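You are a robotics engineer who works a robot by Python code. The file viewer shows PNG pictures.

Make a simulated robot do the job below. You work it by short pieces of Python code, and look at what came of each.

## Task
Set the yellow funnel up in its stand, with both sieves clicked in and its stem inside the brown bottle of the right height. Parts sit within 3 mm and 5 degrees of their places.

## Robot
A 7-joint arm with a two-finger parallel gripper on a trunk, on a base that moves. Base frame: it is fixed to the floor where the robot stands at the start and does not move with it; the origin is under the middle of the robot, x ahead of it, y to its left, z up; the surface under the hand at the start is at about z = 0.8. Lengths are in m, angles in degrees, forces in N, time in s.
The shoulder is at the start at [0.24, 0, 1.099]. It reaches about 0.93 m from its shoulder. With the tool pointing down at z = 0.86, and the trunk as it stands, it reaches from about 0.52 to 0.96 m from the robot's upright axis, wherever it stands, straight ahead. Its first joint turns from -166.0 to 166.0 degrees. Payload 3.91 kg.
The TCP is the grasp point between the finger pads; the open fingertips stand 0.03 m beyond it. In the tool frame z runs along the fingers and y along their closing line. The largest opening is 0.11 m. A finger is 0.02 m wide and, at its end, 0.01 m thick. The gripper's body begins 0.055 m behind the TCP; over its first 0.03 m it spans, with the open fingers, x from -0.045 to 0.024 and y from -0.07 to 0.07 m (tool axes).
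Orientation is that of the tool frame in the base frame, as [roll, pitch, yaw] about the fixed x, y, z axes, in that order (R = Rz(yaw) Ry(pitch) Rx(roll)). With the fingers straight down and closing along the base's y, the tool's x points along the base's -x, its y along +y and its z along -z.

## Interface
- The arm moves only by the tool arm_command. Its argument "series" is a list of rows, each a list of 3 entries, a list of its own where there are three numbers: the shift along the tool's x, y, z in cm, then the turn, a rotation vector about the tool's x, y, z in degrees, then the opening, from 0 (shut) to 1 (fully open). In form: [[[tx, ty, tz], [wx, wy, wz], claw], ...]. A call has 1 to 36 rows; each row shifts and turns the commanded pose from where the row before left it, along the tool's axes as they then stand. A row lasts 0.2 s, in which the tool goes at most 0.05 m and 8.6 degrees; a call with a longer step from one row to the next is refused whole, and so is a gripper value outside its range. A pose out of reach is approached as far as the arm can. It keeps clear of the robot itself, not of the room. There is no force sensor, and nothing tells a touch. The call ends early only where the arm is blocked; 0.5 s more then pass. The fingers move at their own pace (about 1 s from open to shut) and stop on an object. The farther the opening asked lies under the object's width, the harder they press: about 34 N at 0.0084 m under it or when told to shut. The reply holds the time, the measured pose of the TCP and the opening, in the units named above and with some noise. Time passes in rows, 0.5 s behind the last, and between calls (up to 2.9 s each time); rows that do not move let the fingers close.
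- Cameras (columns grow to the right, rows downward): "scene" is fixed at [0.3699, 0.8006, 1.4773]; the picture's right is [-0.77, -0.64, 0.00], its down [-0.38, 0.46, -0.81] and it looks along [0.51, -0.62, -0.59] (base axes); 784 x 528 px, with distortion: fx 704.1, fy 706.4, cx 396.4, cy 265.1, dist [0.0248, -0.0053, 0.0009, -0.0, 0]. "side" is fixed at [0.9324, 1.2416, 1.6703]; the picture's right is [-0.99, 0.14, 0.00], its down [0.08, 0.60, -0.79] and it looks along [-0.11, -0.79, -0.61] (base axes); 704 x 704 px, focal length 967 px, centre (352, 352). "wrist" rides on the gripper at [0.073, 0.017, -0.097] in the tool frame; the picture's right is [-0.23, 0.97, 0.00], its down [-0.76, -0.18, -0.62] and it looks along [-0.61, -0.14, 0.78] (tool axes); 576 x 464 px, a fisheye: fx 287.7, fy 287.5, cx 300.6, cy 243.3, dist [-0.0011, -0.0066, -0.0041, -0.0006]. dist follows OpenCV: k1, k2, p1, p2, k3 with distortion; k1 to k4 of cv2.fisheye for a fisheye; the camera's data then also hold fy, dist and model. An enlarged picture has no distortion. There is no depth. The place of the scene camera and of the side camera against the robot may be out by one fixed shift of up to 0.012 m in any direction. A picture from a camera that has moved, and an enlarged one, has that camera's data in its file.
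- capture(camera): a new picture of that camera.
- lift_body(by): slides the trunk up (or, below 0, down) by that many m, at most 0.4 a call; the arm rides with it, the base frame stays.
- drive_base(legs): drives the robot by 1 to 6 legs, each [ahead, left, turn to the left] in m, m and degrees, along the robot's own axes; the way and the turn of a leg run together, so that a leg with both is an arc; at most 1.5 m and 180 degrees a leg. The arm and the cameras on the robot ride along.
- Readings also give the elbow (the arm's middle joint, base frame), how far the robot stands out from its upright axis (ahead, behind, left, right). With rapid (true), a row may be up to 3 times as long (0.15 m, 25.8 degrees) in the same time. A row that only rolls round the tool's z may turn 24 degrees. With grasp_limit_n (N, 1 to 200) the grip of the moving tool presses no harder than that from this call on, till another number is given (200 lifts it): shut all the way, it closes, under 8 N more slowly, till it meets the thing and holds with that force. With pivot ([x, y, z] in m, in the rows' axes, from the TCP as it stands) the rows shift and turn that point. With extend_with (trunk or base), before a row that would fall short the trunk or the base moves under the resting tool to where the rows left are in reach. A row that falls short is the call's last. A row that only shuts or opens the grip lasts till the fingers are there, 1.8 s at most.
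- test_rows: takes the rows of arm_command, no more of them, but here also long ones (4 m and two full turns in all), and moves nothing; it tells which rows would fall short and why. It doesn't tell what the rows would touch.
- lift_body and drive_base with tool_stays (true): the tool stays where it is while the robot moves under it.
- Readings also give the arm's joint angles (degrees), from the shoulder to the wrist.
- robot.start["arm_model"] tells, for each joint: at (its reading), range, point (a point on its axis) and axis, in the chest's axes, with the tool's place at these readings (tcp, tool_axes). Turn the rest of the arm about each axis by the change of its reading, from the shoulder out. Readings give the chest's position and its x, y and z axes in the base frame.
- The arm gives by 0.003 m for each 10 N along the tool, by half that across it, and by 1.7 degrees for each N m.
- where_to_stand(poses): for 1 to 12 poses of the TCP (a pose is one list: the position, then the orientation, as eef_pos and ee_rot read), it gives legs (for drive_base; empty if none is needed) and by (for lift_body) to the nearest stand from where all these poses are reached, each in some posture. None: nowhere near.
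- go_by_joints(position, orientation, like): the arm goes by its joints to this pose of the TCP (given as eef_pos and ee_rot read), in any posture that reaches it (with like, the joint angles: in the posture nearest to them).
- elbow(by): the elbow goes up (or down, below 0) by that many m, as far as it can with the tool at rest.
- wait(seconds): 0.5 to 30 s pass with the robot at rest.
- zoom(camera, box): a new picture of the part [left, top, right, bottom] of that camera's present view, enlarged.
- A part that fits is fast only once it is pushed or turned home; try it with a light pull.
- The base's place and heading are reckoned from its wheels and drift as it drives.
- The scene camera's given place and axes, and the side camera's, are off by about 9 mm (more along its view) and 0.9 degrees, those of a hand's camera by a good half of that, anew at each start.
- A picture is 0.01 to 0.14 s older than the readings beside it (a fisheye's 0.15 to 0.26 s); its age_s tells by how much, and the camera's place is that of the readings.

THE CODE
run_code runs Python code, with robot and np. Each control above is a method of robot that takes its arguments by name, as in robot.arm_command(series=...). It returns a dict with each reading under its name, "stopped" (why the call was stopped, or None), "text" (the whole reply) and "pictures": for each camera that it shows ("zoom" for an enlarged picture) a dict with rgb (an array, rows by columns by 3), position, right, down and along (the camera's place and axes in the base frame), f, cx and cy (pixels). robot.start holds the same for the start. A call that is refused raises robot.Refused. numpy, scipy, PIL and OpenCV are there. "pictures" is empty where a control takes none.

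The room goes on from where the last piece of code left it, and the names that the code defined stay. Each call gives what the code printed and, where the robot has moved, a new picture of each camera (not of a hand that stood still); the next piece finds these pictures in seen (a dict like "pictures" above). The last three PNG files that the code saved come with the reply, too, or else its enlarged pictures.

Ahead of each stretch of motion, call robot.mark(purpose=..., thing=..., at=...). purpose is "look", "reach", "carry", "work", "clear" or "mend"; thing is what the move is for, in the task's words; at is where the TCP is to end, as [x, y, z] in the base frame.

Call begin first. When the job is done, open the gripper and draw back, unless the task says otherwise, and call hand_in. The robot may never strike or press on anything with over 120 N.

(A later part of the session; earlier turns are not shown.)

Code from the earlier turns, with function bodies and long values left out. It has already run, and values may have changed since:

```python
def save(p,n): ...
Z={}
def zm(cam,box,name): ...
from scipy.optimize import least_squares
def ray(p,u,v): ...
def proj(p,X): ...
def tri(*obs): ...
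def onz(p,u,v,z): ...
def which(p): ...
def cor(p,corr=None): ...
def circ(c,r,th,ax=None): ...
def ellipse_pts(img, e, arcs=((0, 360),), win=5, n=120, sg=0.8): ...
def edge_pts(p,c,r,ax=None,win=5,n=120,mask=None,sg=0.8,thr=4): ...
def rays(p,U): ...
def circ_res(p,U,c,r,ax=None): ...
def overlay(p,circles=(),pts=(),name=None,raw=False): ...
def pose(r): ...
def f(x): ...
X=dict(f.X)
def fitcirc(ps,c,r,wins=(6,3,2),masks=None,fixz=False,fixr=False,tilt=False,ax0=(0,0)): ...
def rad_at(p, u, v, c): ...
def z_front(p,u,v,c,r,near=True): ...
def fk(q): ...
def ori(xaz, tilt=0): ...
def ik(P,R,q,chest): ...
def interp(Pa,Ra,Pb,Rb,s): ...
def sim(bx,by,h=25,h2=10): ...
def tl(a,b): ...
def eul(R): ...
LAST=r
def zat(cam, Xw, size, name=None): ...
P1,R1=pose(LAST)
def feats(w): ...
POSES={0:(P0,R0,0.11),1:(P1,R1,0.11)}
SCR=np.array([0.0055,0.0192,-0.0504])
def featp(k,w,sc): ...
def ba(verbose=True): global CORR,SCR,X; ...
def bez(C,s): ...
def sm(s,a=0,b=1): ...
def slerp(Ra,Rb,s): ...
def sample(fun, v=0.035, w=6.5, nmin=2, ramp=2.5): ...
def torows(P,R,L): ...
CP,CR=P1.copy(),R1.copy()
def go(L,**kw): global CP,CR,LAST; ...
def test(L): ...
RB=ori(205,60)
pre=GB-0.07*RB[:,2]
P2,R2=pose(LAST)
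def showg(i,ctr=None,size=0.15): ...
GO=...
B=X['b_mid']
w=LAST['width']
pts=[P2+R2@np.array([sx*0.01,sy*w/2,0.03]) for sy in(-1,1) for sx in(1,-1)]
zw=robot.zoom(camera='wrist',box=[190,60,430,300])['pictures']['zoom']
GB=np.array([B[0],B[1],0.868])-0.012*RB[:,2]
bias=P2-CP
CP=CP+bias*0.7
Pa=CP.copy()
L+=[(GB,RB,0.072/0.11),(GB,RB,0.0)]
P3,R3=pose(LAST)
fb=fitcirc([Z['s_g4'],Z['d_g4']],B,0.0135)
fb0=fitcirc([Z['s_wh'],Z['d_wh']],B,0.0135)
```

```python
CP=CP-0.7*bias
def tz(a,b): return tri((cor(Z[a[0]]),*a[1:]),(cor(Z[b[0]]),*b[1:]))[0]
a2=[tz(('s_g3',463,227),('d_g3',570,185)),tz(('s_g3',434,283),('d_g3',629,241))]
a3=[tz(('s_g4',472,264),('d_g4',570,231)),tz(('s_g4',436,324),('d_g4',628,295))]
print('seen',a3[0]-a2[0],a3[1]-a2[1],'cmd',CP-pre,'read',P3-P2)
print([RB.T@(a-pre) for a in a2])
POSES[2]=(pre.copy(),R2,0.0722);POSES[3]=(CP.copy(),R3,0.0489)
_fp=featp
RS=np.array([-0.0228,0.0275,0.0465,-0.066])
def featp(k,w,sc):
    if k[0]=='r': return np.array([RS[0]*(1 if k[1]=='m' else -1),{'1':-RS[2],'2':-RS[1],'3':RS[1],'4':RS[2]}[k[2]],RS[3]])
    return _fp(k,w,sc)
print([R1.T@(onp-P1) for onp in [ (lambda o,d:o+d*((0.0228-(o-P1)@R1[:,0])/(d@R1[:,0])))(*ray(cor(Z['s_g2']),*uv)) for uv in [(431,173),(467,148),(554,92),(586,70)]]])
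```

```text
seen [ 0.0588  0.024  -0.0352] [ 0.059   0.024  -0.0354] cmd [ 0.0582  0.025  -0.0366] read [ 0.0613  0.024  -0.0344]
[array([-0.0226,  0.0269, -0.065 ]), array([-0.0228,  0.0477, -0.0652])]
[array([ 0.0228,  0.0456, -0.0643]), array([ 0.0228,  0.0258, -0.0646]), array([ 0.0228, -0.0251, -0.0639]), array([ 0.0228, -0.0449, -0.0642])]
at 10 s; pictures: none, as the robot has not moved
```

```python
POSES[2]=(0.6*pre+0.4*P2,R2,0.0722);POSES[3]=(0.6*CP+0.4*P3,R3,0.0489)
RS=np.array([-0.0228,0.0260,0.0463,-0.0648])
GO+=[(2,'rm3','s_g3',463,227),(2,'rm3','d_g3',570,185),(2,'rm4','s_g3',434,283),(2,'rm4','d_g3',629,241),
(3,'rm3','s_g4',472,264),(3,'rm3','d_g4',570,231),(3,'rm4','s_g4',436,324),(3,'rm4','d_g4',628,295),(3,'scrA','d_g4',594,373),(3,'scrB','d_g4',617,396),
(1,'rp4','s_g2',431,173),(1,'rp3','s_g2',467,148),(1,'rp2','s_g2',554,92),(1,'rp1','s_g2',586,70)]
ba(False)
def box(x,y,z,d=0.004):
    g=[np.linspace(a,b,max(2,int(abs(b-a)/d)+1)) for a,b in(x,y,z)];G=np.stack(np.meshgrid(*g,indexing='ij'),-1)
    m=np.ones(G.shape[:3],bool);m[1:-1,1:-1,1:-1]=False;return G[m]
def hand(w):
    h=w/2;H={'fing':np.vstack([box((-.0105,.0105),(s*h,s*(h+.0095)),(0,.03),.003) for s in(1,-1)]+[box((-.0105,.0105),(s*h,s*(h+.017)),(-.056,0),.003) for s in(1,-1)]),
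    'rail':box((-.023,.024),(-.06,.06),(-.105,-.0555)),'box':box((-.046,-.023),(-.02,.02),(-.097,-.059)),'cam':np.vstack([box((.06,.098),(0,.035),(-.133,-.094)),box((.03,.06),(0,.02),(-.14,-.115))]),'wrist':box((-.045,.045),(-.045,.045),(-.25,-.105),.008)}
    return H
def cylpts(r,z0,z1,d=0.004):
    th=np.linspace(0,2*np.pi,40,endpoint=False);return np.vstack([circ([0,0,z],r,th) for z in np.linspace(z0,z1,max(2,int((z1-z0)/d)))])
def dcyl(Q,c,r,z0,z1,ri=0):
    rr=np.linalg.norm(Q[:,:2]-np.array(c)[:2],axis=1);a=np.maximum(rr-r,ri-rr) if ri else rr-r;b=np.maximum(z0-Q[:,2],Q[:,2]-z1)
    return np.where((a<0)&(b<0),np.maximum(a,b),np.hypot(np.maximum(a,0),np.maximum(b,0))).min()
def bottle(c): t=c[2];return [(c,.0138,t-.02,t),(c,.0175,t-.03,t-.018),(c,.0215,t-.035,t-.023),(c,.025,.8,t-.029)]
def funnel(c): t=c[2];return [(c,.0287,t-.043,t),(c,.035,t-.027,t-.017),(c,.02,t-.06,t-.043),(c,.008,t-.113,t-.06)]
def world():
    F=X['fun_top'];G=X['ring_top'];Pp=X['post_top']
    return {'tall':bottle(X['b_tall']),'short':bottle(X['b_short']),'funnel':funnel(F),'white':[(X['wh_top'],.029,.8,X['wh_top'][2])],'purple':[(X['pur_top'],.026,.8,X['pur_top'][2])],
    'ring':[(G,.0367,G[2]-.010,G[2],.0293)],'post':[(Pp,.006,.8,Pp[2])]+[(G+(Pp-G)*t,.006,G[2]-.01,G[2]) for t in np.linspace(.5,1,7)],'seat':[(X['seat'],.031,.8,X['seat'][2],.0262)],'floor':[(G,2,.7,.811)],
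    'park':[(F,.035,F[2]-.027,F[2]-.02,.0293),(F+[0.042,0.004,0],.008,.8,F[2]-.018)]}
def clear(L,held=None,skip=(),extra={},lim=0.03,wfix=None):
    Wd={k:v for k,v in world().items() if k not in skip};Wd.update(extra);out={}
    LL=[(CP,CR,L[0][2])]+list(L);fine=[]
    for i,(a,b) in enumerate(zip(LL,LL[1:])):
        for t in(.33,.67,1): fine.append((i,a[0]+(b[0]-a[0])*t,slerp(a[1],b[1],t),b[2]))
    for i,p,r,c in fine:
        H=hand(wfix or c*0.11)
        if held is not None: H['held']=held
        for hk,pts in H.items():
            Q=pts@r.T+p
            for k,cs in Wd.items():
                d=min(dcyl(Q,*c_) for c_ in cs)
                if d<out.get((hk,k),(lim,))[0]: out[(hk,k)]=(d,i)
    print({'%s-%s'%k:(round(float(v[0])*1000,1),v[1]) for k,v in out.items()})
Bm=fitcirc([Z['s_g4'],Z['d_g4']],X['b_mid'],0.0135)['c']
fs=fitcirc([Z['s_st'],Z['d2']],X['seat'],0.0308,wins=(3,2,2));print('seat',{k:v for k,v in fs.items() if k!='U'})
fr=fitcirc([Z['s_st'],Z['d2']],X['ring_top'],0.0365,wins=(3,2,2));print('ring',{k:v for k,v in fr.items() if k!='U'})
print('bottle',Bm)
held=(np.vstack([cylpts(.025,-.113,-.029),cylpts(.0135,-.029,0)])+Bm-CP)@RB
hov=CP+np.array([*(fs['c'][:2]-Bm[:2]),fs['c'][2]+0.006-(Bm[2]-0.113)]);print(hov)
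fw=np.array([np.cos(np.radians(25)),np.sin(np.radians(25)),0]);up=np.array([0,0,1.]);Pa=CP.copy()
L=sample(lambda s:(bez([Pa,Pa+0.07*up,Pa+0.075*up-0.10*fw,hov+[-0.11,0.06,0.03],hov+[-0.06,0.0,0.004],hov],s),RB,0),v=0.032,ramp=3)
clear(L,held,wfix=0.05);test(L)
for l in L: print(l[0])
```

```text
[ 0.0139  0.0054 -0.0017 -0.0012  0.0026 -0.0002  0.0105  0.0027 -0.0017 -0.0076 -0.0033  0.0033  0.0018  0.0044  0.0002  0.0055  0.0171 -0.0494] 34.25897932810614
fun_top [0.8652 0.5857 0.9294]
pur_top [0.9815 0.5691 0.8466]
wh_top [0.9145 0.4213 0.8548]
b_mid [0.9006 0.5077 0.9195]
b_tall [1.0088 0.5064 0.9581]
b_short [1.0122 0.4218 0.8871]
ring_top [0.9034 0.2137 0.9948]
seat [0.9038 0.2134 0.8187]
post_top [0.9826 0.244  0.9993]
st_c1 [0.9772 0.3103 0.8116]
st_c2 [0.8215 0.249  0.8098]
st_c3 [0.8671 0.1313 0.8111]
st_c4 [1.0232 0.1909 0.8111]
mat1 [0.8201 0.3649 0.807 ]
mat3 [1.0478 0.6406 0.8046]
seat {'c': array([0.9039, 0.2136, 0.8199]), 'r': np.float64(0.030976275964059264), 'ax': array([0., 0.]), 'med': 0.09602365172432271, 'n': 240}
ring {'c': array([0.9035, 0.2139, 0.996 ]), 'r': np.float64(0.03689017099108762), 'ax': array([0., 0.]), 'med': 0.10562548627578161, 'n': 240}
bottle [0.901  0.5075 0.9204]
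[0.8945 0.2093 0.893 ]
{'fing-funnel': (10.2, 1), 'fing-white': (18.4, 0), 'fing-park': (10.2, 1), 'rail-funnel': (22.3, 0), 'rail-park': (23.6, 0), 'cam-floor': (27.2, 0), 'held-funnel': (26.2, 1), 'held-floor': (-2.0, 0), 'held-park': (26.2, 1), 'held-white': (14.0, 4), 'held-seat': (7.3, 15), 'box-ring': (20.2, 15)}
16 rows every row is in reach
[0.8914 0.5031 0.8794]
[0.8884 0.5013 0.8937]
[0.8768 0.4915 0.9129]
[0.86   0.4708 0.9253]
[0.8455 0.4455 0.9305]
[0.8341 0.4181 0.9317]
[0.826  0.3896 0.9306]
[0.8208 0.3605 0.9279]
[0.8187 0.3311 0.924 ]
[0.8201 0.3019 0.9191]
[0.8256 0.2733 0.9133]
[0.8363 0.2465 0.9068]
[0.8541 0.2239 0.9   ]
[0.8751 0.2122 0.8952]
[0.8896 0.2095 0.8934]
[0.8945 0.2093 0.893 ]
at 10 s; pictures: scene, wrist, side
```

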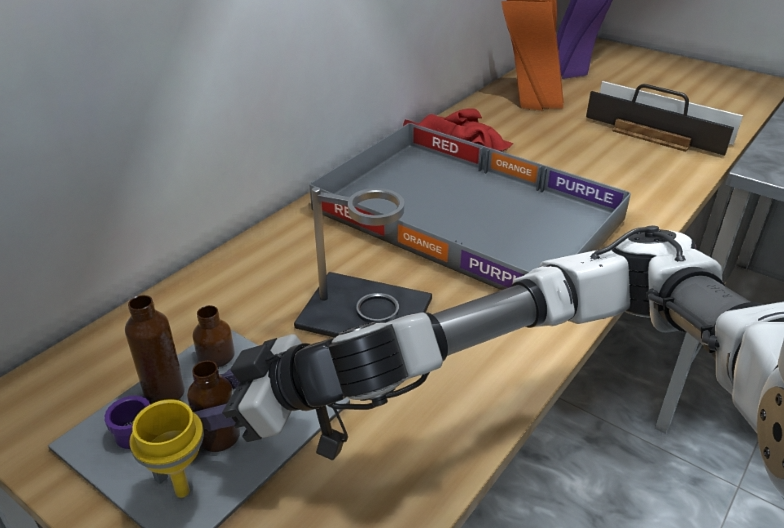

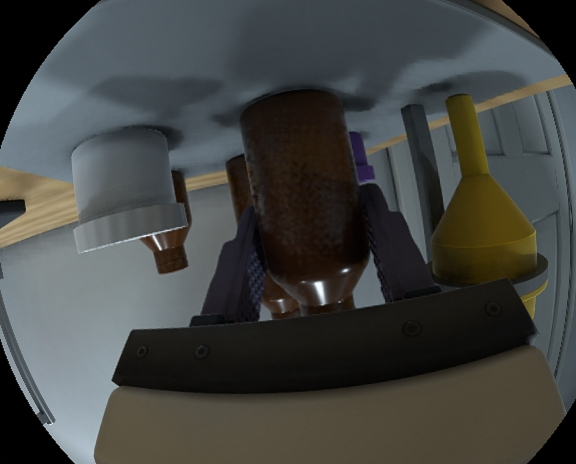

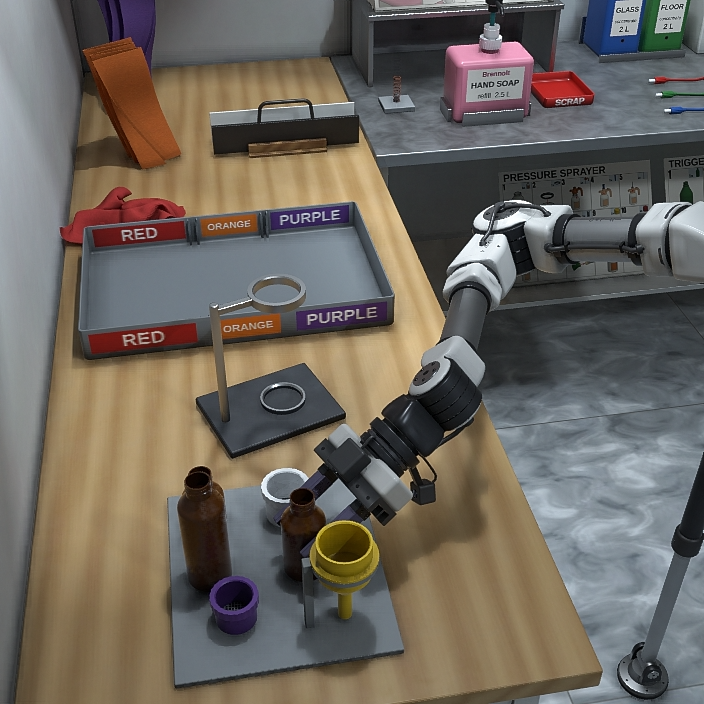

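```python
robot.mark(purpose='carry',thing='brown bottle of the right height',at=[float(a) for a in hov-[0,0,0.015]])
r=go(L)
P4,R4=pose(LAST);POSES[4]=(0.6*CP+0.4*P4,R4,0.0489);W4=seen['wrist']
ctr=np.array([*fs['c'][:2],0.885])
for cam,n in(('scene','s_g5'),('side','d_g5')): zat(cam,ctr,0.16,n)
fb=fitcirc([Z['s_g5'],Z['d_g5']],Bm+CP-Pa,0.01345,fixr=True);print({k:v for k,v in fb.items() if k!='U'})
for n in('s_g5','d_g5'): overlay(Z[n],circles=[(fb['c'],fb['r']),(fs['c'],fs['r']),(fb['c']-[0,0,0.110],0.025)],name=n+'.png')
```

```text
time_s: 13.7
eef_pos: [0.8948, 0.2089, 0.8919]
ee_rot: [179.5, 60.1, -155.3]
width: 0.0488
joint angles: [80.3, 101.5, -114.6, 111.5, -126.7, 3.9, -139.4]
elbow: [0.4333, 0.0145, 1.1551]
joints allow a turn about the tool's z of: [360.0, -70.0]
trunk travel left (down, up): [-0.614, 0.068]
robot x, y, heading: [0.1038, 0.3607, -0.1]
stands out: [0.835, 0.34, 0.34, 0.417]
chest position: [0.2419, 0.3587, 1.0978]
chest axes: [[1.0, -0.001, 0.0], [0.001, 1.0, 0.0], [0.0, 0.0, 1.0]]
stopped None err mm [ 0.3 -0.4 -1.1] deg [0.27 0.01 0.13]
{'c': array([0.9042, 0.2129, 0.9366]), 'r': 0.01345, 'ax': array([0., 0.]), 'med': 0.12677795015854365, 'n': 128}
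at 14 s; pictures: scene, wrist, side, s_g5.png, d_g5.png
```

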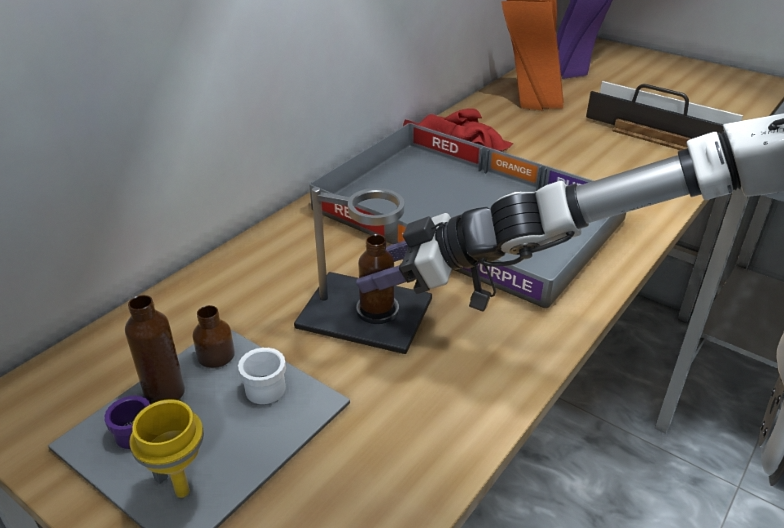

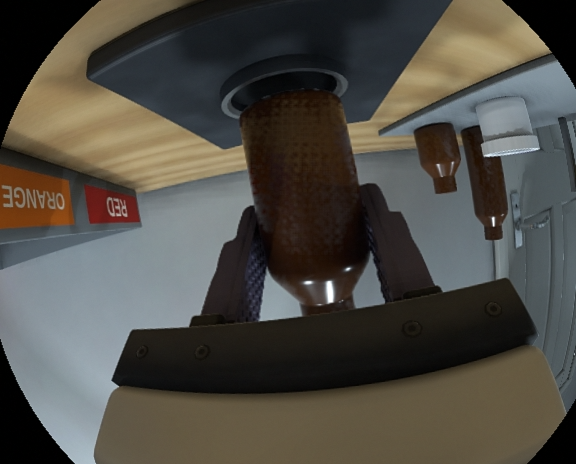

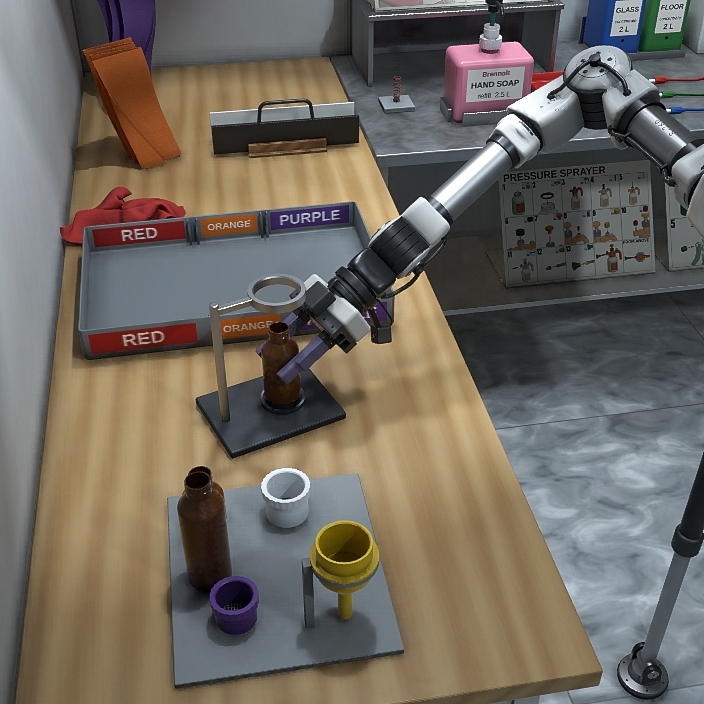

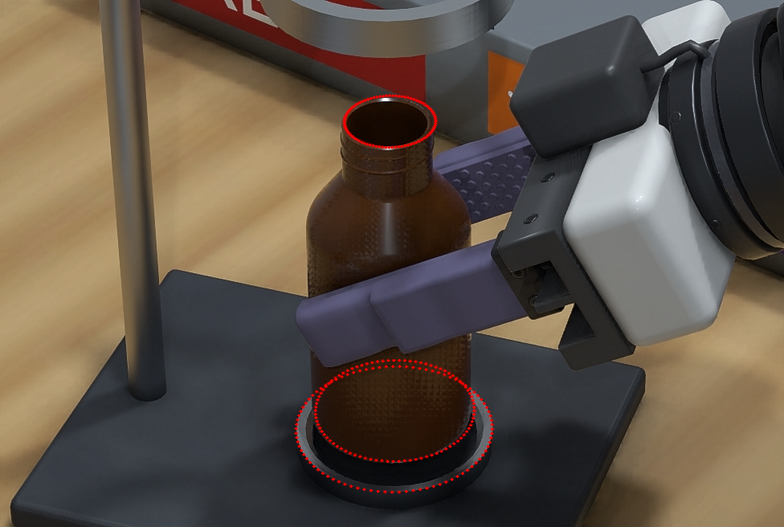

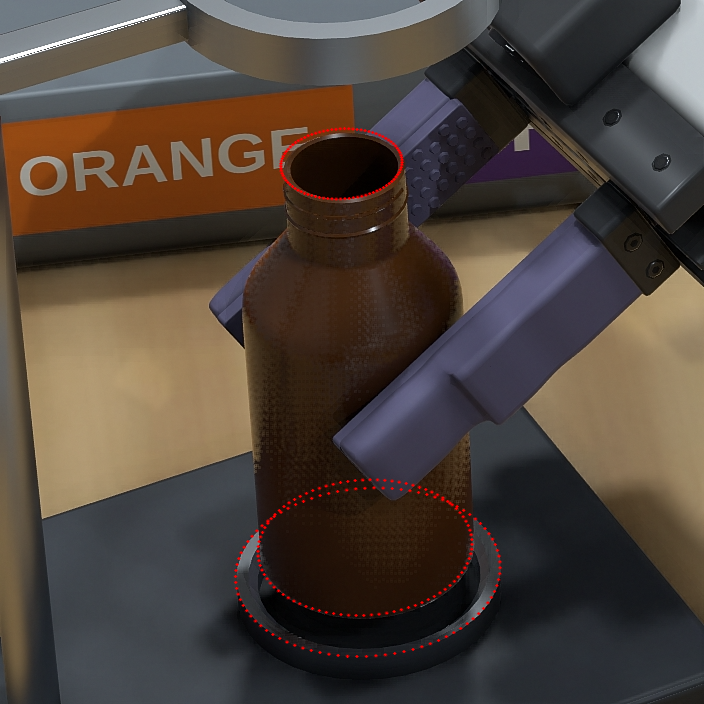

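```python
GO+=[(4,'rm3','s_g5',548,177.5),(4,'rm4','s_g5',531,219),(4,'rm3','d_g5',613,117),(4,'rm4','d_g5',662,162),(4,'scrA','d_g5',633,243),(4,'scrB','d_g5',655,268.5)]
print([rad_at(Z['d_g5'],*uv,fs['c']) for uv in[(257.5,530),(472.5,530)]],[rad_at(Z['s_g5'],*uv,fs['c']) for uv in[(312.5,400),(472.5,400)]])
Pa=CP.copy();Pb=Pa+[-0.0003,0.0,-0.0135]
L=sample(lambda s:(Pa+(Pb-Pa)*s,RB,0),v=0.004,ramp=1.5)
r=go(L)
for cam,n in(('scene','s_b'),('side','d_b')): zat(cam,ctr-[0,0,0.01],0.15,n)
def fit2(ps,c,rs,dzs=None,wins=(4,2.5,1.5),masks=None,tilt=False):
    # several circles of known radius about one axis
    c=np.array(c,float);ax=np.zeros(2);dzs=dzs or [0]*len(rs)
    for w in wins:
        Us=[(cor(p),r_,dz,edge_pts(p,c+[0,0,dz],r_,ax,win=w,mask=(masks[i] if masks else None))) for i,p in enumerate(ps) for r_,dz in zip(rs,dzs)]
        g=lambda x:np.concatenate([circ_res(p,U,x[:3]+[0,0,dz],r_,x[3:5] if tilt else ax) for p,r_,dz,U in Us if len(U)])*1000
        s=least_squares(g,[*c,*ax],loss='cauchy',f_scale=0.15,x_scale=[1e-3]*3+[1e-2]*2);c=s.x[:3]
        if tilt: ax=s.x[3:5]
    return c,np.degrees(ax),round(float(np.median(np.abs(s.fun))),3),len(s.fun)
print(fit2([Z['s_g5'],Z['d_g5']],[0.9043,0.2137,0.936],[0.01345,0.0119]))
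o=fit2([Z['s_b'],Z['d_b']],[0.904,0.2137,0.924],[0.01345,0.0119]);print(o)
for n in('s_b','d_b'): overlay(Z[n],circles=[(o[0],0.01345)],name=n+'.png')
```

```text
[(0.025, 0.8346), (0.0249, 0.8305)] [(0.0253, 0.8323), (0.0248, 0.8311)]
time_s: 14.8
eef_pos: [0.8957, 0.2107, 0.88]
ee_rot: [179.7, 60.1, -155.2]
width: 0.0488
joint angles: [80.3, 99.4, -114.9, 110.8, -127.9, 4.4, -140.2]
elbow: [0.4345, 0.0103, 1.1445]
joints allow a turn about the tool's z of: [360.0, -70.0]
trunk travel left (down, up): [-0.614, 0.068]
robot x, y, heading: [0.1038, 0.3607, -0.1]
stands out: [0.835, 0.34, 0.34, 0.418]
chest position: [0.2419, 0.3587, 1.0978]
chest axes: [[1.0, -0.001, 0.0], [0.001, 1.0, 0.0], [0.0, 0.0, 1.0]]
stopped None err mm [1.5 1.4 0.5] deg [ 0.18 -0.03  0.06]
(array([0.9038, 0.2148, 0.9368]), array([0., 0.]), 0.067, 455)
(array([0.9042, 0.2146, 0.9249]), array([0., 0.]), 0.062, 449)
at 15 s; pictures: scene, wrist, side, s_b.png, d_b.png
```

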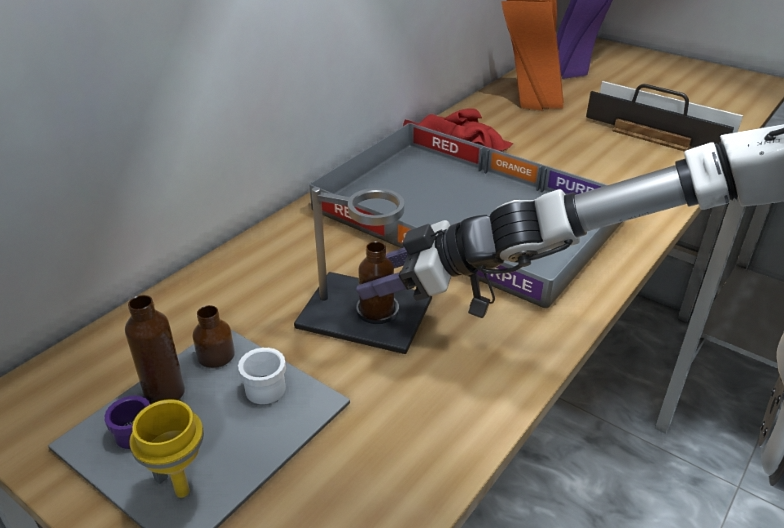

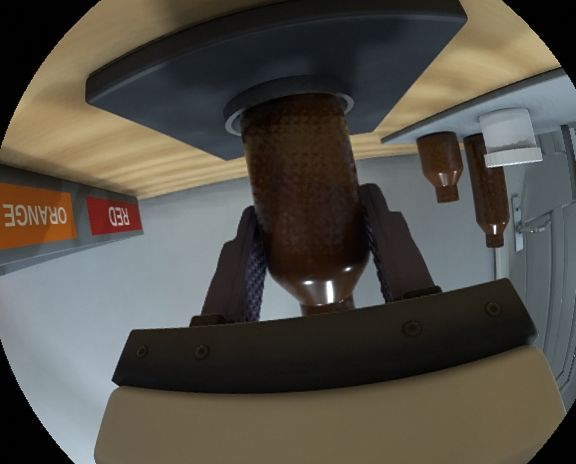

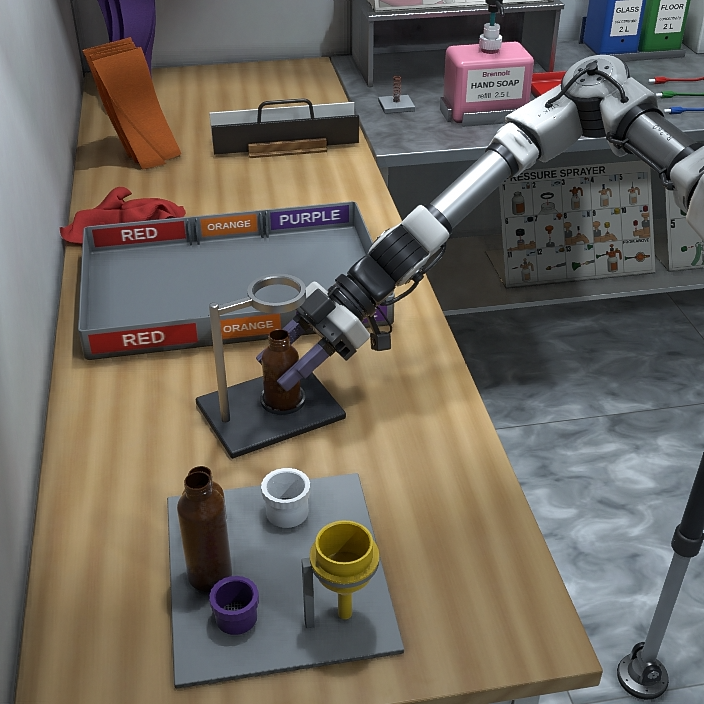

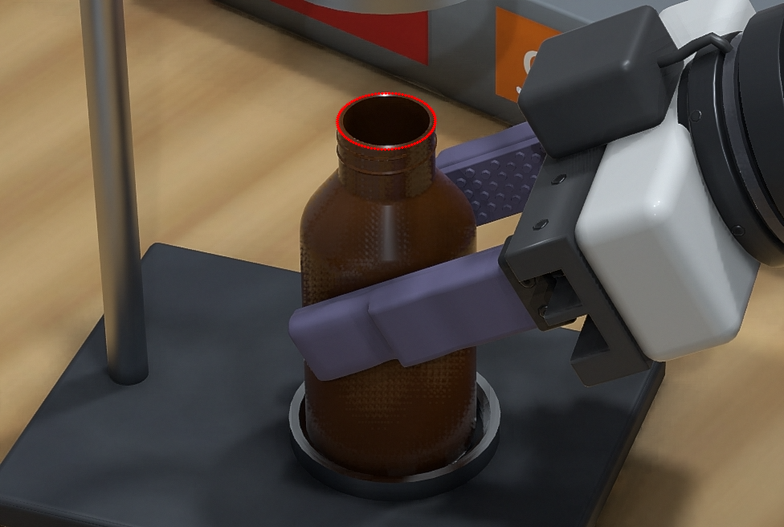

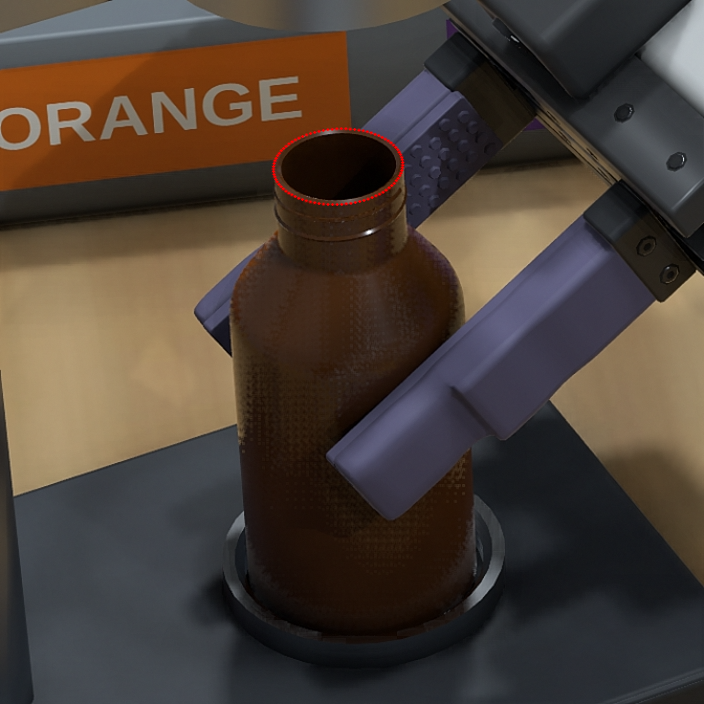

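```python
ba(False)
fs=fitcirc([Z['s_st'],Z['d2']],X['seat'],0.0308,wins=(3,2,2));fr=fitcirc([Z['s_st'],Z['d2']],X['ring_top'],0.0367,wins=(3,2,2))
ff=fitcirc([Z['s_fun'],Z['d_fun']],X['fun_top']+[0,0,0.0005],0.0287,wins=(4,2,2));print(fs['c'],fr['c'],{k:v for k,v in ff.items() if k!='U'})
for n in('s_fun','d_fun'): overlay(Z[n],circles=[(ff['c'],ff['r'])],name=n+'.png')
BM=fit2([Z['s_b'],Z['d_b']],[0.904,0.2142,0.925],[0.01345,0.0119])[0];print(BM)
RF=ori(120,0);GF=ff['c']+[0,0,0.017];hovF=GF+[0,0,0.035];Pa=CP.copy()
L1=[(Pa,RB,0.072/0.11)]+sample(lambda s:(Pa-0.03*s*fw,RB,0.072/0.11),v=0.02,ramp=1.5,nmin=2)[:0]
fun=lambda s:(bez([Pa,Pa-0.14*fw,Pa-0.14*fw+[0,0.12,0.08],hovF+[-0.06,-0.10,0.07],hovF+[0,0,0.05],hovF],s),slerp(RB,RF,sm(s,0.12,0.9)),(0.072+0.012*sm(s,.3,.7))/0.11)
L2=sample(fun,v=0.04,w=7,ramp=2.5)
clear(L2,extra={'mid':bottle(BM)});test(L1+L2)
for l in L2: print(l[0])
```

```text
[ 0.0146  0.0073 -0.0027 -0.0033  0.0024 -0.0023  0.0103  0.0035 -0.0046 -0.0103 -0.0036  0.0032  0.0015  0.0035 -0.0014  0.0055  0.0171 -0.0492] 39.18448008189626
fun_top [0.8653 0.5856 0.9294]
pur_top [0.9813 0.5687 0.8467]
wh_top [0.9144 0.4209 0.855 ]
b_mid [0.9005 0.5075 0.9196]
b_tall [1.0086 0.5062 0.9581]
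b_short [1.012  0.4213 0.8873]
ring_top [0.9033 0.2133 0.9949]
seat [0.9037 0.2126 0.8189]
post_top [0.9824 0.2435 0.9995]
st_c1 [0.977  0.3095 0.8118]
st_c2 [0.8214 0.2483 0.81  ]
st_c3 [0.867  0.1302 0.8112]
st_c4 [1.023  0.1898 0.8114]
mat1 [0.8201 0.3645 0.8071]
mat3 [1.0477 0.64   0.8048]
[0.9038 0.2128 0.8201] [0.9033 0.2135 0.9961] {'c': array([0.8654, 0.5855, 0.9302]), 'r': np.float64(0.028935219821395557), 'ax': array([0., 0.]), 'med': 0.08324988461280367, 'n': 237}
[0.904 0.214 0.925]
{'fing-mid': (9.3, 1), 'fing-funnel': (26.4, 19)}
21 rows every row is in reach
[0.8871 0.2061 0.8796]
[0.8649 0.1987 0.8815]
[0.8284 0.2003 0.893 ]
[0.8058 0.2238 0.9126]
[0.7976 0.2497 0.9287]
[0.7946 0.2743 0.942 ]
[0.7941 0.2984 0.9538]
[0.7951 0.3222 0.9645]
[0.7974 0.3458 0.9742]
[0.8005 0.3692 0.9831]
[0.8044 0.3926 0.9912]
[0.8091 0.416  0.9984]
[0.8144 0.4394 1.0048]
[0.8205 0.463  1.0101]
[0.8273 0.4871 1.0142]
[0.8351 0.5119 1.0165]
[0.8446 0.5385 1.0161]
[0.8579 0.5707 1.0069]
[0.8648 0.5844 0.9899]
[0.8654 0.5855 0.9822]
at 15 s; pictures: scene, wrist, side, s_fun.png, d_fun.png
```

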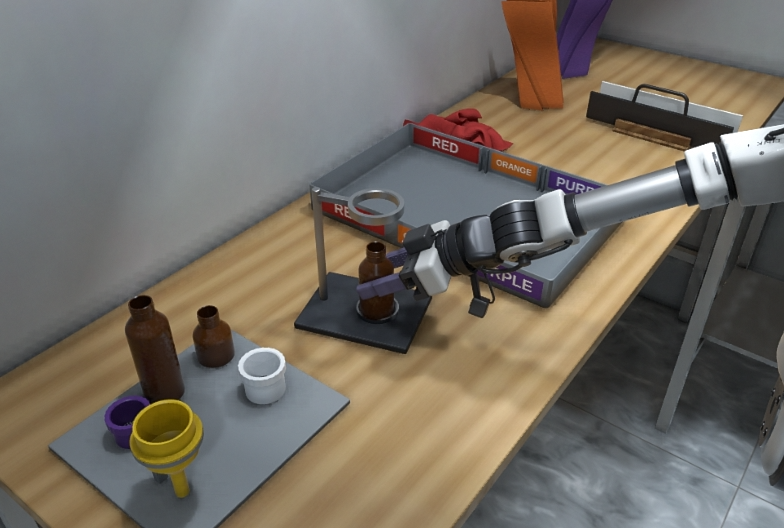

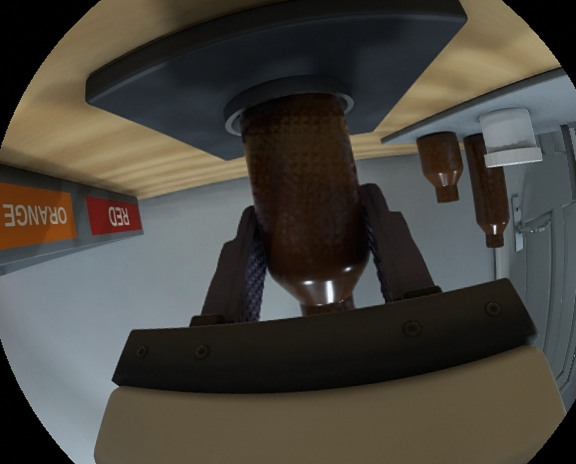

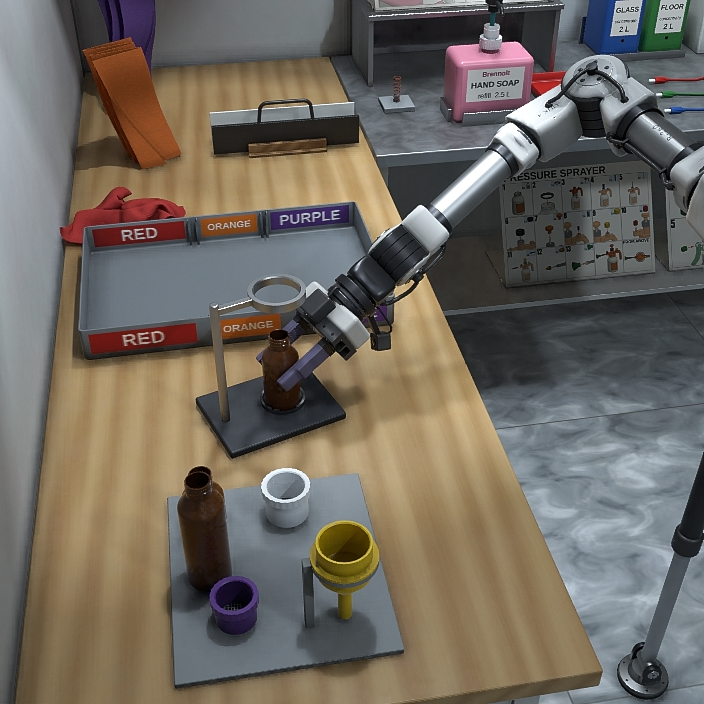

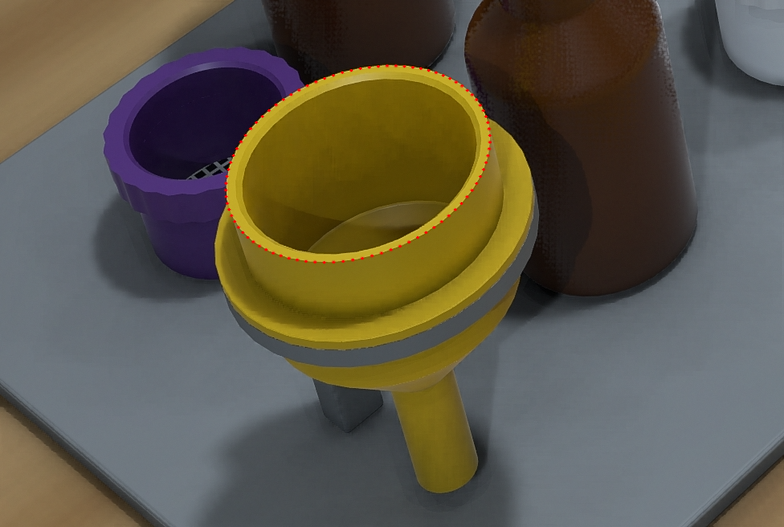

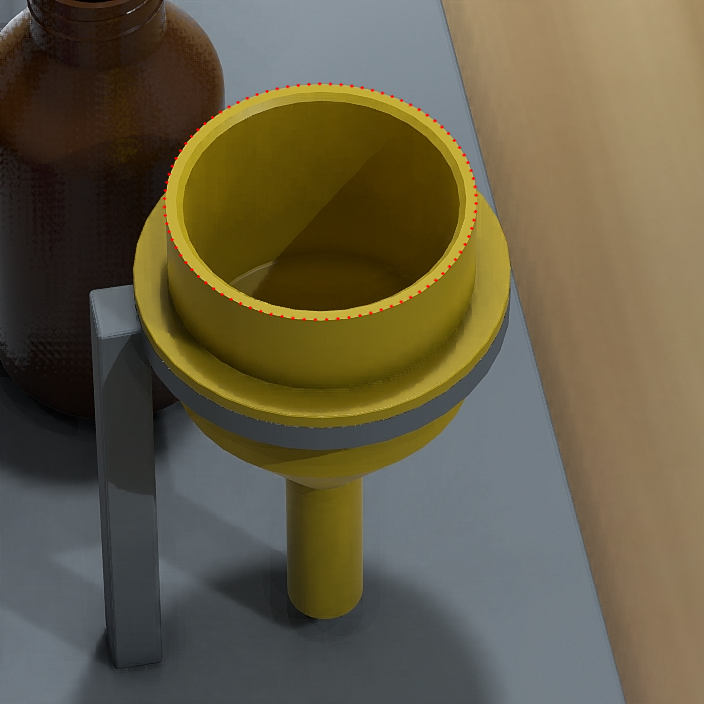

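```python
Pb=Pa-0.062*fw+[0,0,0.004]
robot.mark(purpose='clear',thing='brown bottle of the right height',at=[float(a) for a in Pb])
L=[(Pa,RB,0.072/0.11)]+sample(lambda s:(Pa+(Pb-Pa)*s,RB,0.072/0.11),v=0.03,ramp=1.5)
r=go(L)
fun=lambda s:(bez([Pb,Pb+[-0.06,0.02,0.02],Pb+[-0.05,0.16,0.09],hovF+[-0.06,-0.10,0.07],hovF+[0,0,0.05],hovF],s),slerp(RB,RF,sm(s,0.03,0.9)),(0.072+0.012*sm(s,.3,.7))/0.11)
L2=sample(fun,v=0.04,w=7,ramp=2.5)
clear(L2,extra={'mid':bottle(BM)})
t=robot.test_rows(series=torows(CP,CR,L2))['text'];print(t)
if r['stopped'] is None and r['width']>0.068 and 'every row' in t:
    robot.mark(purpose='reach',thing='yellow funnel',at=[float(a) for a in GF])
    r=go(L2)
    P5,R5=pose(LAST);POSES[5]=(0.6*CP+0.4*P5,R5,LAST['width']);W5=seen['wrist']
    P,R,w=POSES[5]
    for cam,n in(('scene','s_g6'),('side','d_g6')):
        p=zat(cam,P+[0,0,0.005],0.16,n)
        U={k:proj(cor(p),P+R@featp(k,w,SCR))[0] for k in('rp1','rp2','rp3','rp4','scrA','scrB','scrC','scrD')};print(n,{k:v.round(1) for k,v in U.items()})
        overlay(p,pts=[proj(cor(p),P+R@np.array([0.01,sy*w/2,0.03]))[0] for sy in(-1,1)],name=n+'.png')
```

```text
time_s: 16.9
eef_pos: [0.8387, 0.1828, 0.8826]
ee_rot: [179.7, 60.2, -155.2]
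width: 0.0718
joint angles: [88.9, 103.1, -117.1, 117.2, -128.7, -0.1, -141.2]
elbow: [0.3782, 0.0061, 1.1629]
joints allow a turn about the tool's z of: [360.0, -60.0]
trunk travel left (down, up): [-0.614, 0.068]
robot x, y, heading: [0.1039, 0.3607, -0.1]
stands out: [0.784, 0.34, 0.34, 0.423]
chest position: [0.242, 0.3587, 1.0978]
chest axes: [[1.0, -0.0009, 0.0], [0.0009, 1.0, 0.0], [0.0, 0.0, 1.0]]
stopped None err mm [ 0.7 -0.3 -0.9] deg [ 0.22 -0.12  0.06]
{'fing-mid': (29.8, 1), 'fing-funnel': (26.4, 18)}
every row is in reach
time_s: 21.1
eef_pos: [0.8676, 0.5861, 0.9806]
ee_rot: [179.9, 0.0, 119.8]
width: 0.0827
joint angles: [19.8, 101.7, -89.9, 85.2, -78.3, 91.0, -54.3]
elbow: [0.684, 0.2736, 1.172]
joints allow a turn about the tool's z of: [230.0, -110.0]
trunk travel left (down, up): [-0.614, 0.068]
robot x, y, heading: [0.1038, 0.3607, -0.1]
stands out: [0.825, 0.34, 0.34, 0.34]
chest position: [0.241, 0.3583, 1.0985]
chest axes: [[1.0, -0.001, -0.0001], [0.001, 1.0, 0.0], [0.0001, 0.0, 1.0]]
stopped None err mm [ 2.2  0.6 -1.6] deg [ 0.05 -0.09 -0.2 ]
s_g6 {'rp1': array([468.6, 189.3]), 'rp2': array([399.4, 180.5]), 'rp3': array([224.8, 158.6]), 'rp4': array([157.7, 150.1]), 'scrA': array([183.7, 119.8]), 'scrB': array([164.3, 144.8]), 'scrC': array([558.1, 166.2]), 'scrD': array([543.4, 192.4])}
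d_g6 {'rp1': array([579.7, 125.5]), 'rp2': array([507.9, 164.2]), 'rp3': array([316.8, 267.1]), 'rp4': array([239.1, 309. ]), 'scrA': array([118.2, 310.7]), 'scrB': array([147.5, 340. ]), 'scrC': array([540. ,  87.4]), 'scrD': array([570.7, 113.2])}
at 21 s; pictures: scene, wrist, side, s_g6.png, d_g6.png
```

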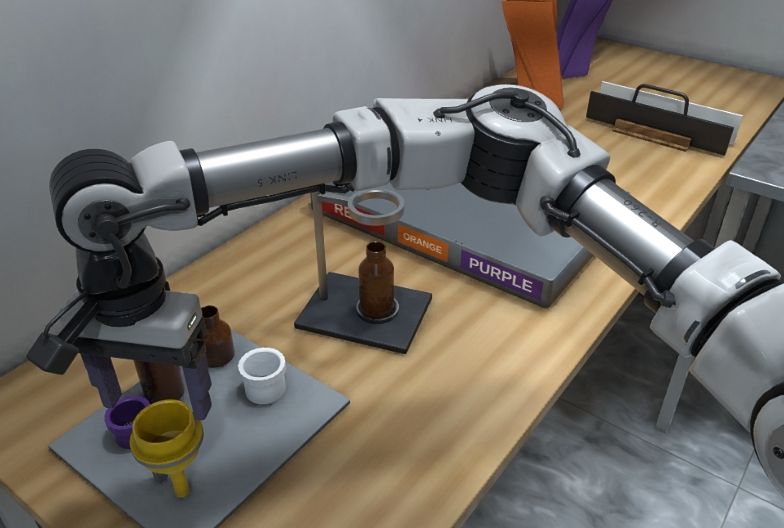

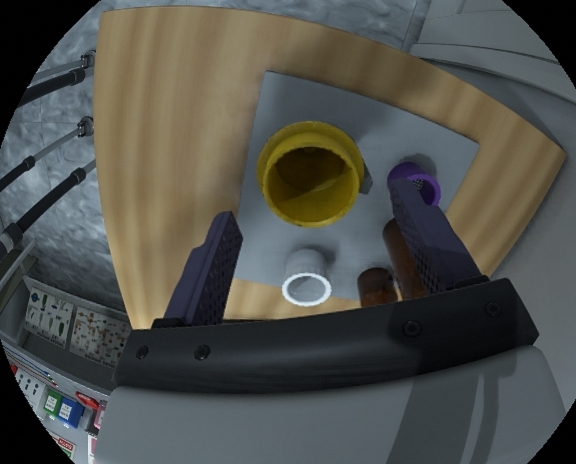

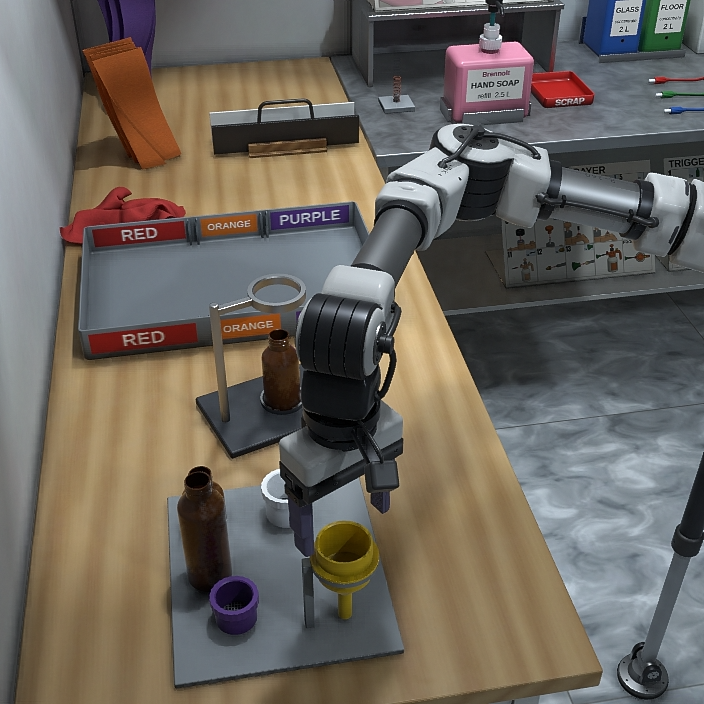

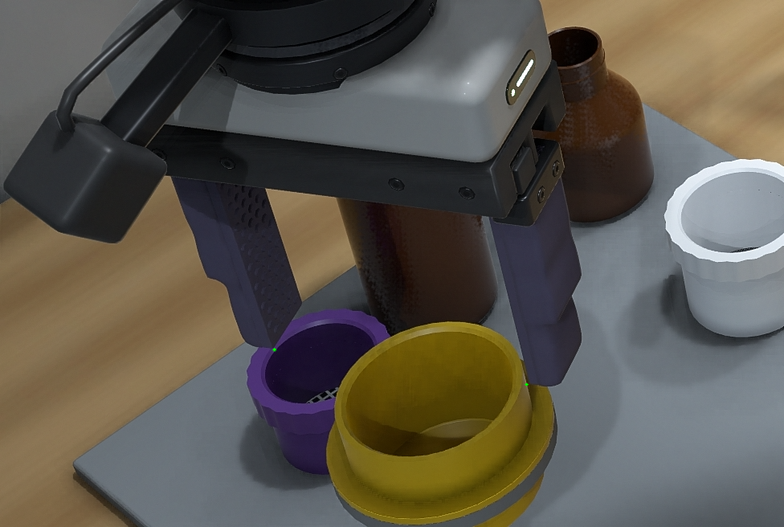

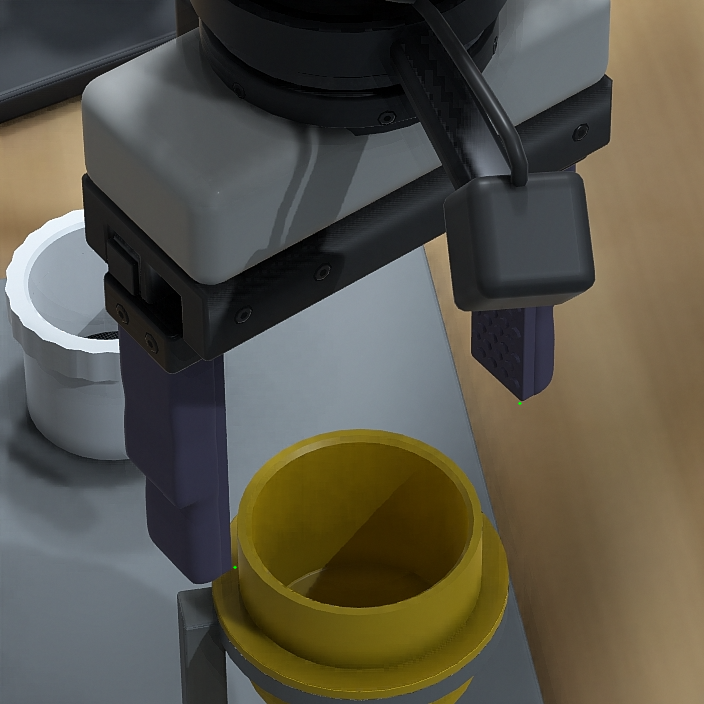

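```python
def gfit(i):
    P,R,w=POSES[i];ob=[g for g in GO if g[0]==i and (g[1][:3]=='scr' or g[1][0]=='r')]
    s=least_squares(lambda x:np.concatenate([(proj(cor(Z[n]),x+R@featp(k,w,SCR))[0]-[u,v])/Z[n]['f']*1000 for _,k,n,u,v in ob]),P,x_scale=1e-3,loss='soft_l1',f_scale=.3)
    return s.x,np.abs(s.fun).mean().round(2)
GO+=[(5,'rp1','s_g6',467,192.5),(5,'rp2','s_g6',397,184),(5,'rp3','s_g6',228,163.5),(5,'scrC','s_g6',556,169),(5,'scrD','s_g6',541,195),
(5,'rp1','d_g6',580.5,132),(5,'rp3','d_g6',322,272),(5,'rp4','d_g6',243,316),(5,'scrA','d_g6',121.5,315),(5,'scrB','d_g6',151,342.5)]
g5,e=gfit(5);print(g5,e,'cmd',CP,'read',P5)
for i in(1,2,3,4): print(i,gfit(i),POSES[i][0])
off=g5-CP;print(off)
Pa=CP.copy();Pb=ff['c']+[0,0,0.0175]-off
L=sample(lambda s:(bez([Pa,[Pb[0],Pb[1],Pa[2]-0.01],Pb],s),RF,0.084/0.11),v=0.015,ramp=1.5)+[(Pb,RF,0.084/0.11),(Pb,RF,0)]
robot.mark(purpose='reach',thing='yellow funnel',at=[float(a) for a in Pb])
r=go(L,grasp_limit_n=25)
for cam,n in(('scene','s_f1'),('side','d_f1')): zat(cam,ff['c']+[0,0,0.0],0.11,n)
ff1=fitcirc([Z['s_f1'],Z['d_f1']],ff['c'],0.0289,wins=(4,2,2),fixr=True,tilt=True);print({k:v for k,v in ff1.items() if k!='U'})
```

```text
[0.8657 0.5868 0.9813] 0.41 cmd [0.8654 0.5855 0.9822] read [0.8676 0.5861 0.9806]
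1 (array([0.7295, 0.207 , 1.0753]), np.float64(0.33)) [0.7293 0.208  1.0759]
2 (array([0.833 , 0.479 , 0.9109]), np.float64(0.22)) [0.8328 0.4786 0.9108]
3 (array([0.8921, 0.5031, 0.8758]), np.float64(0.14)) [0.8922 0.5032 0.8751]
4 (array([0.8948, 0.2098, 0.8922]), np.float64(0.09)) [0.8946 0.2091 0.8926]
[ 0.0003  0.0014 -0.0009]
time_s: 24.0
eef_pos: [0.8654, 0.5832, 0.9474]
ee_rot: [179.8, 0.0, 119.8]
width: 0.0568
joint angles: [20.4, 99.4, -92.0, 86.8, -80.5, 88.4, -53.7]
elbow: [0.6874, 0.2662, 1.156]
joints allow a turn about the tool's z of: [230.0, -110.0]
trunk travel left (down, up): [-0.614, 0.068]
robot x, y, heading: [0.1038, 0.3607, -0.1]
stands out: [0.824, 0.34, 0.34, 0.34]
chest position: [0.2409, 0.3583, 1.0985]
chest axes: [[1.0, -0.001, 0.0], [0.001, 1.0, 0.0], [0.0, 0.0, 1.0]]
stopped None err mm [ 0.4 -0.9 -1.1] deg [ 0.1  -0.17 -0.2 ]
{'c': array([0.8647, 0.585 , 0.9301]), 'r': 0.0289, 'ax': array([-0.0014, -0.0019]), 'med': 0.07942403714767537, 'n': 129}
at 24 s; pictures: scene, wrist, side, 056_zoom.png, 057_zoom.png
```

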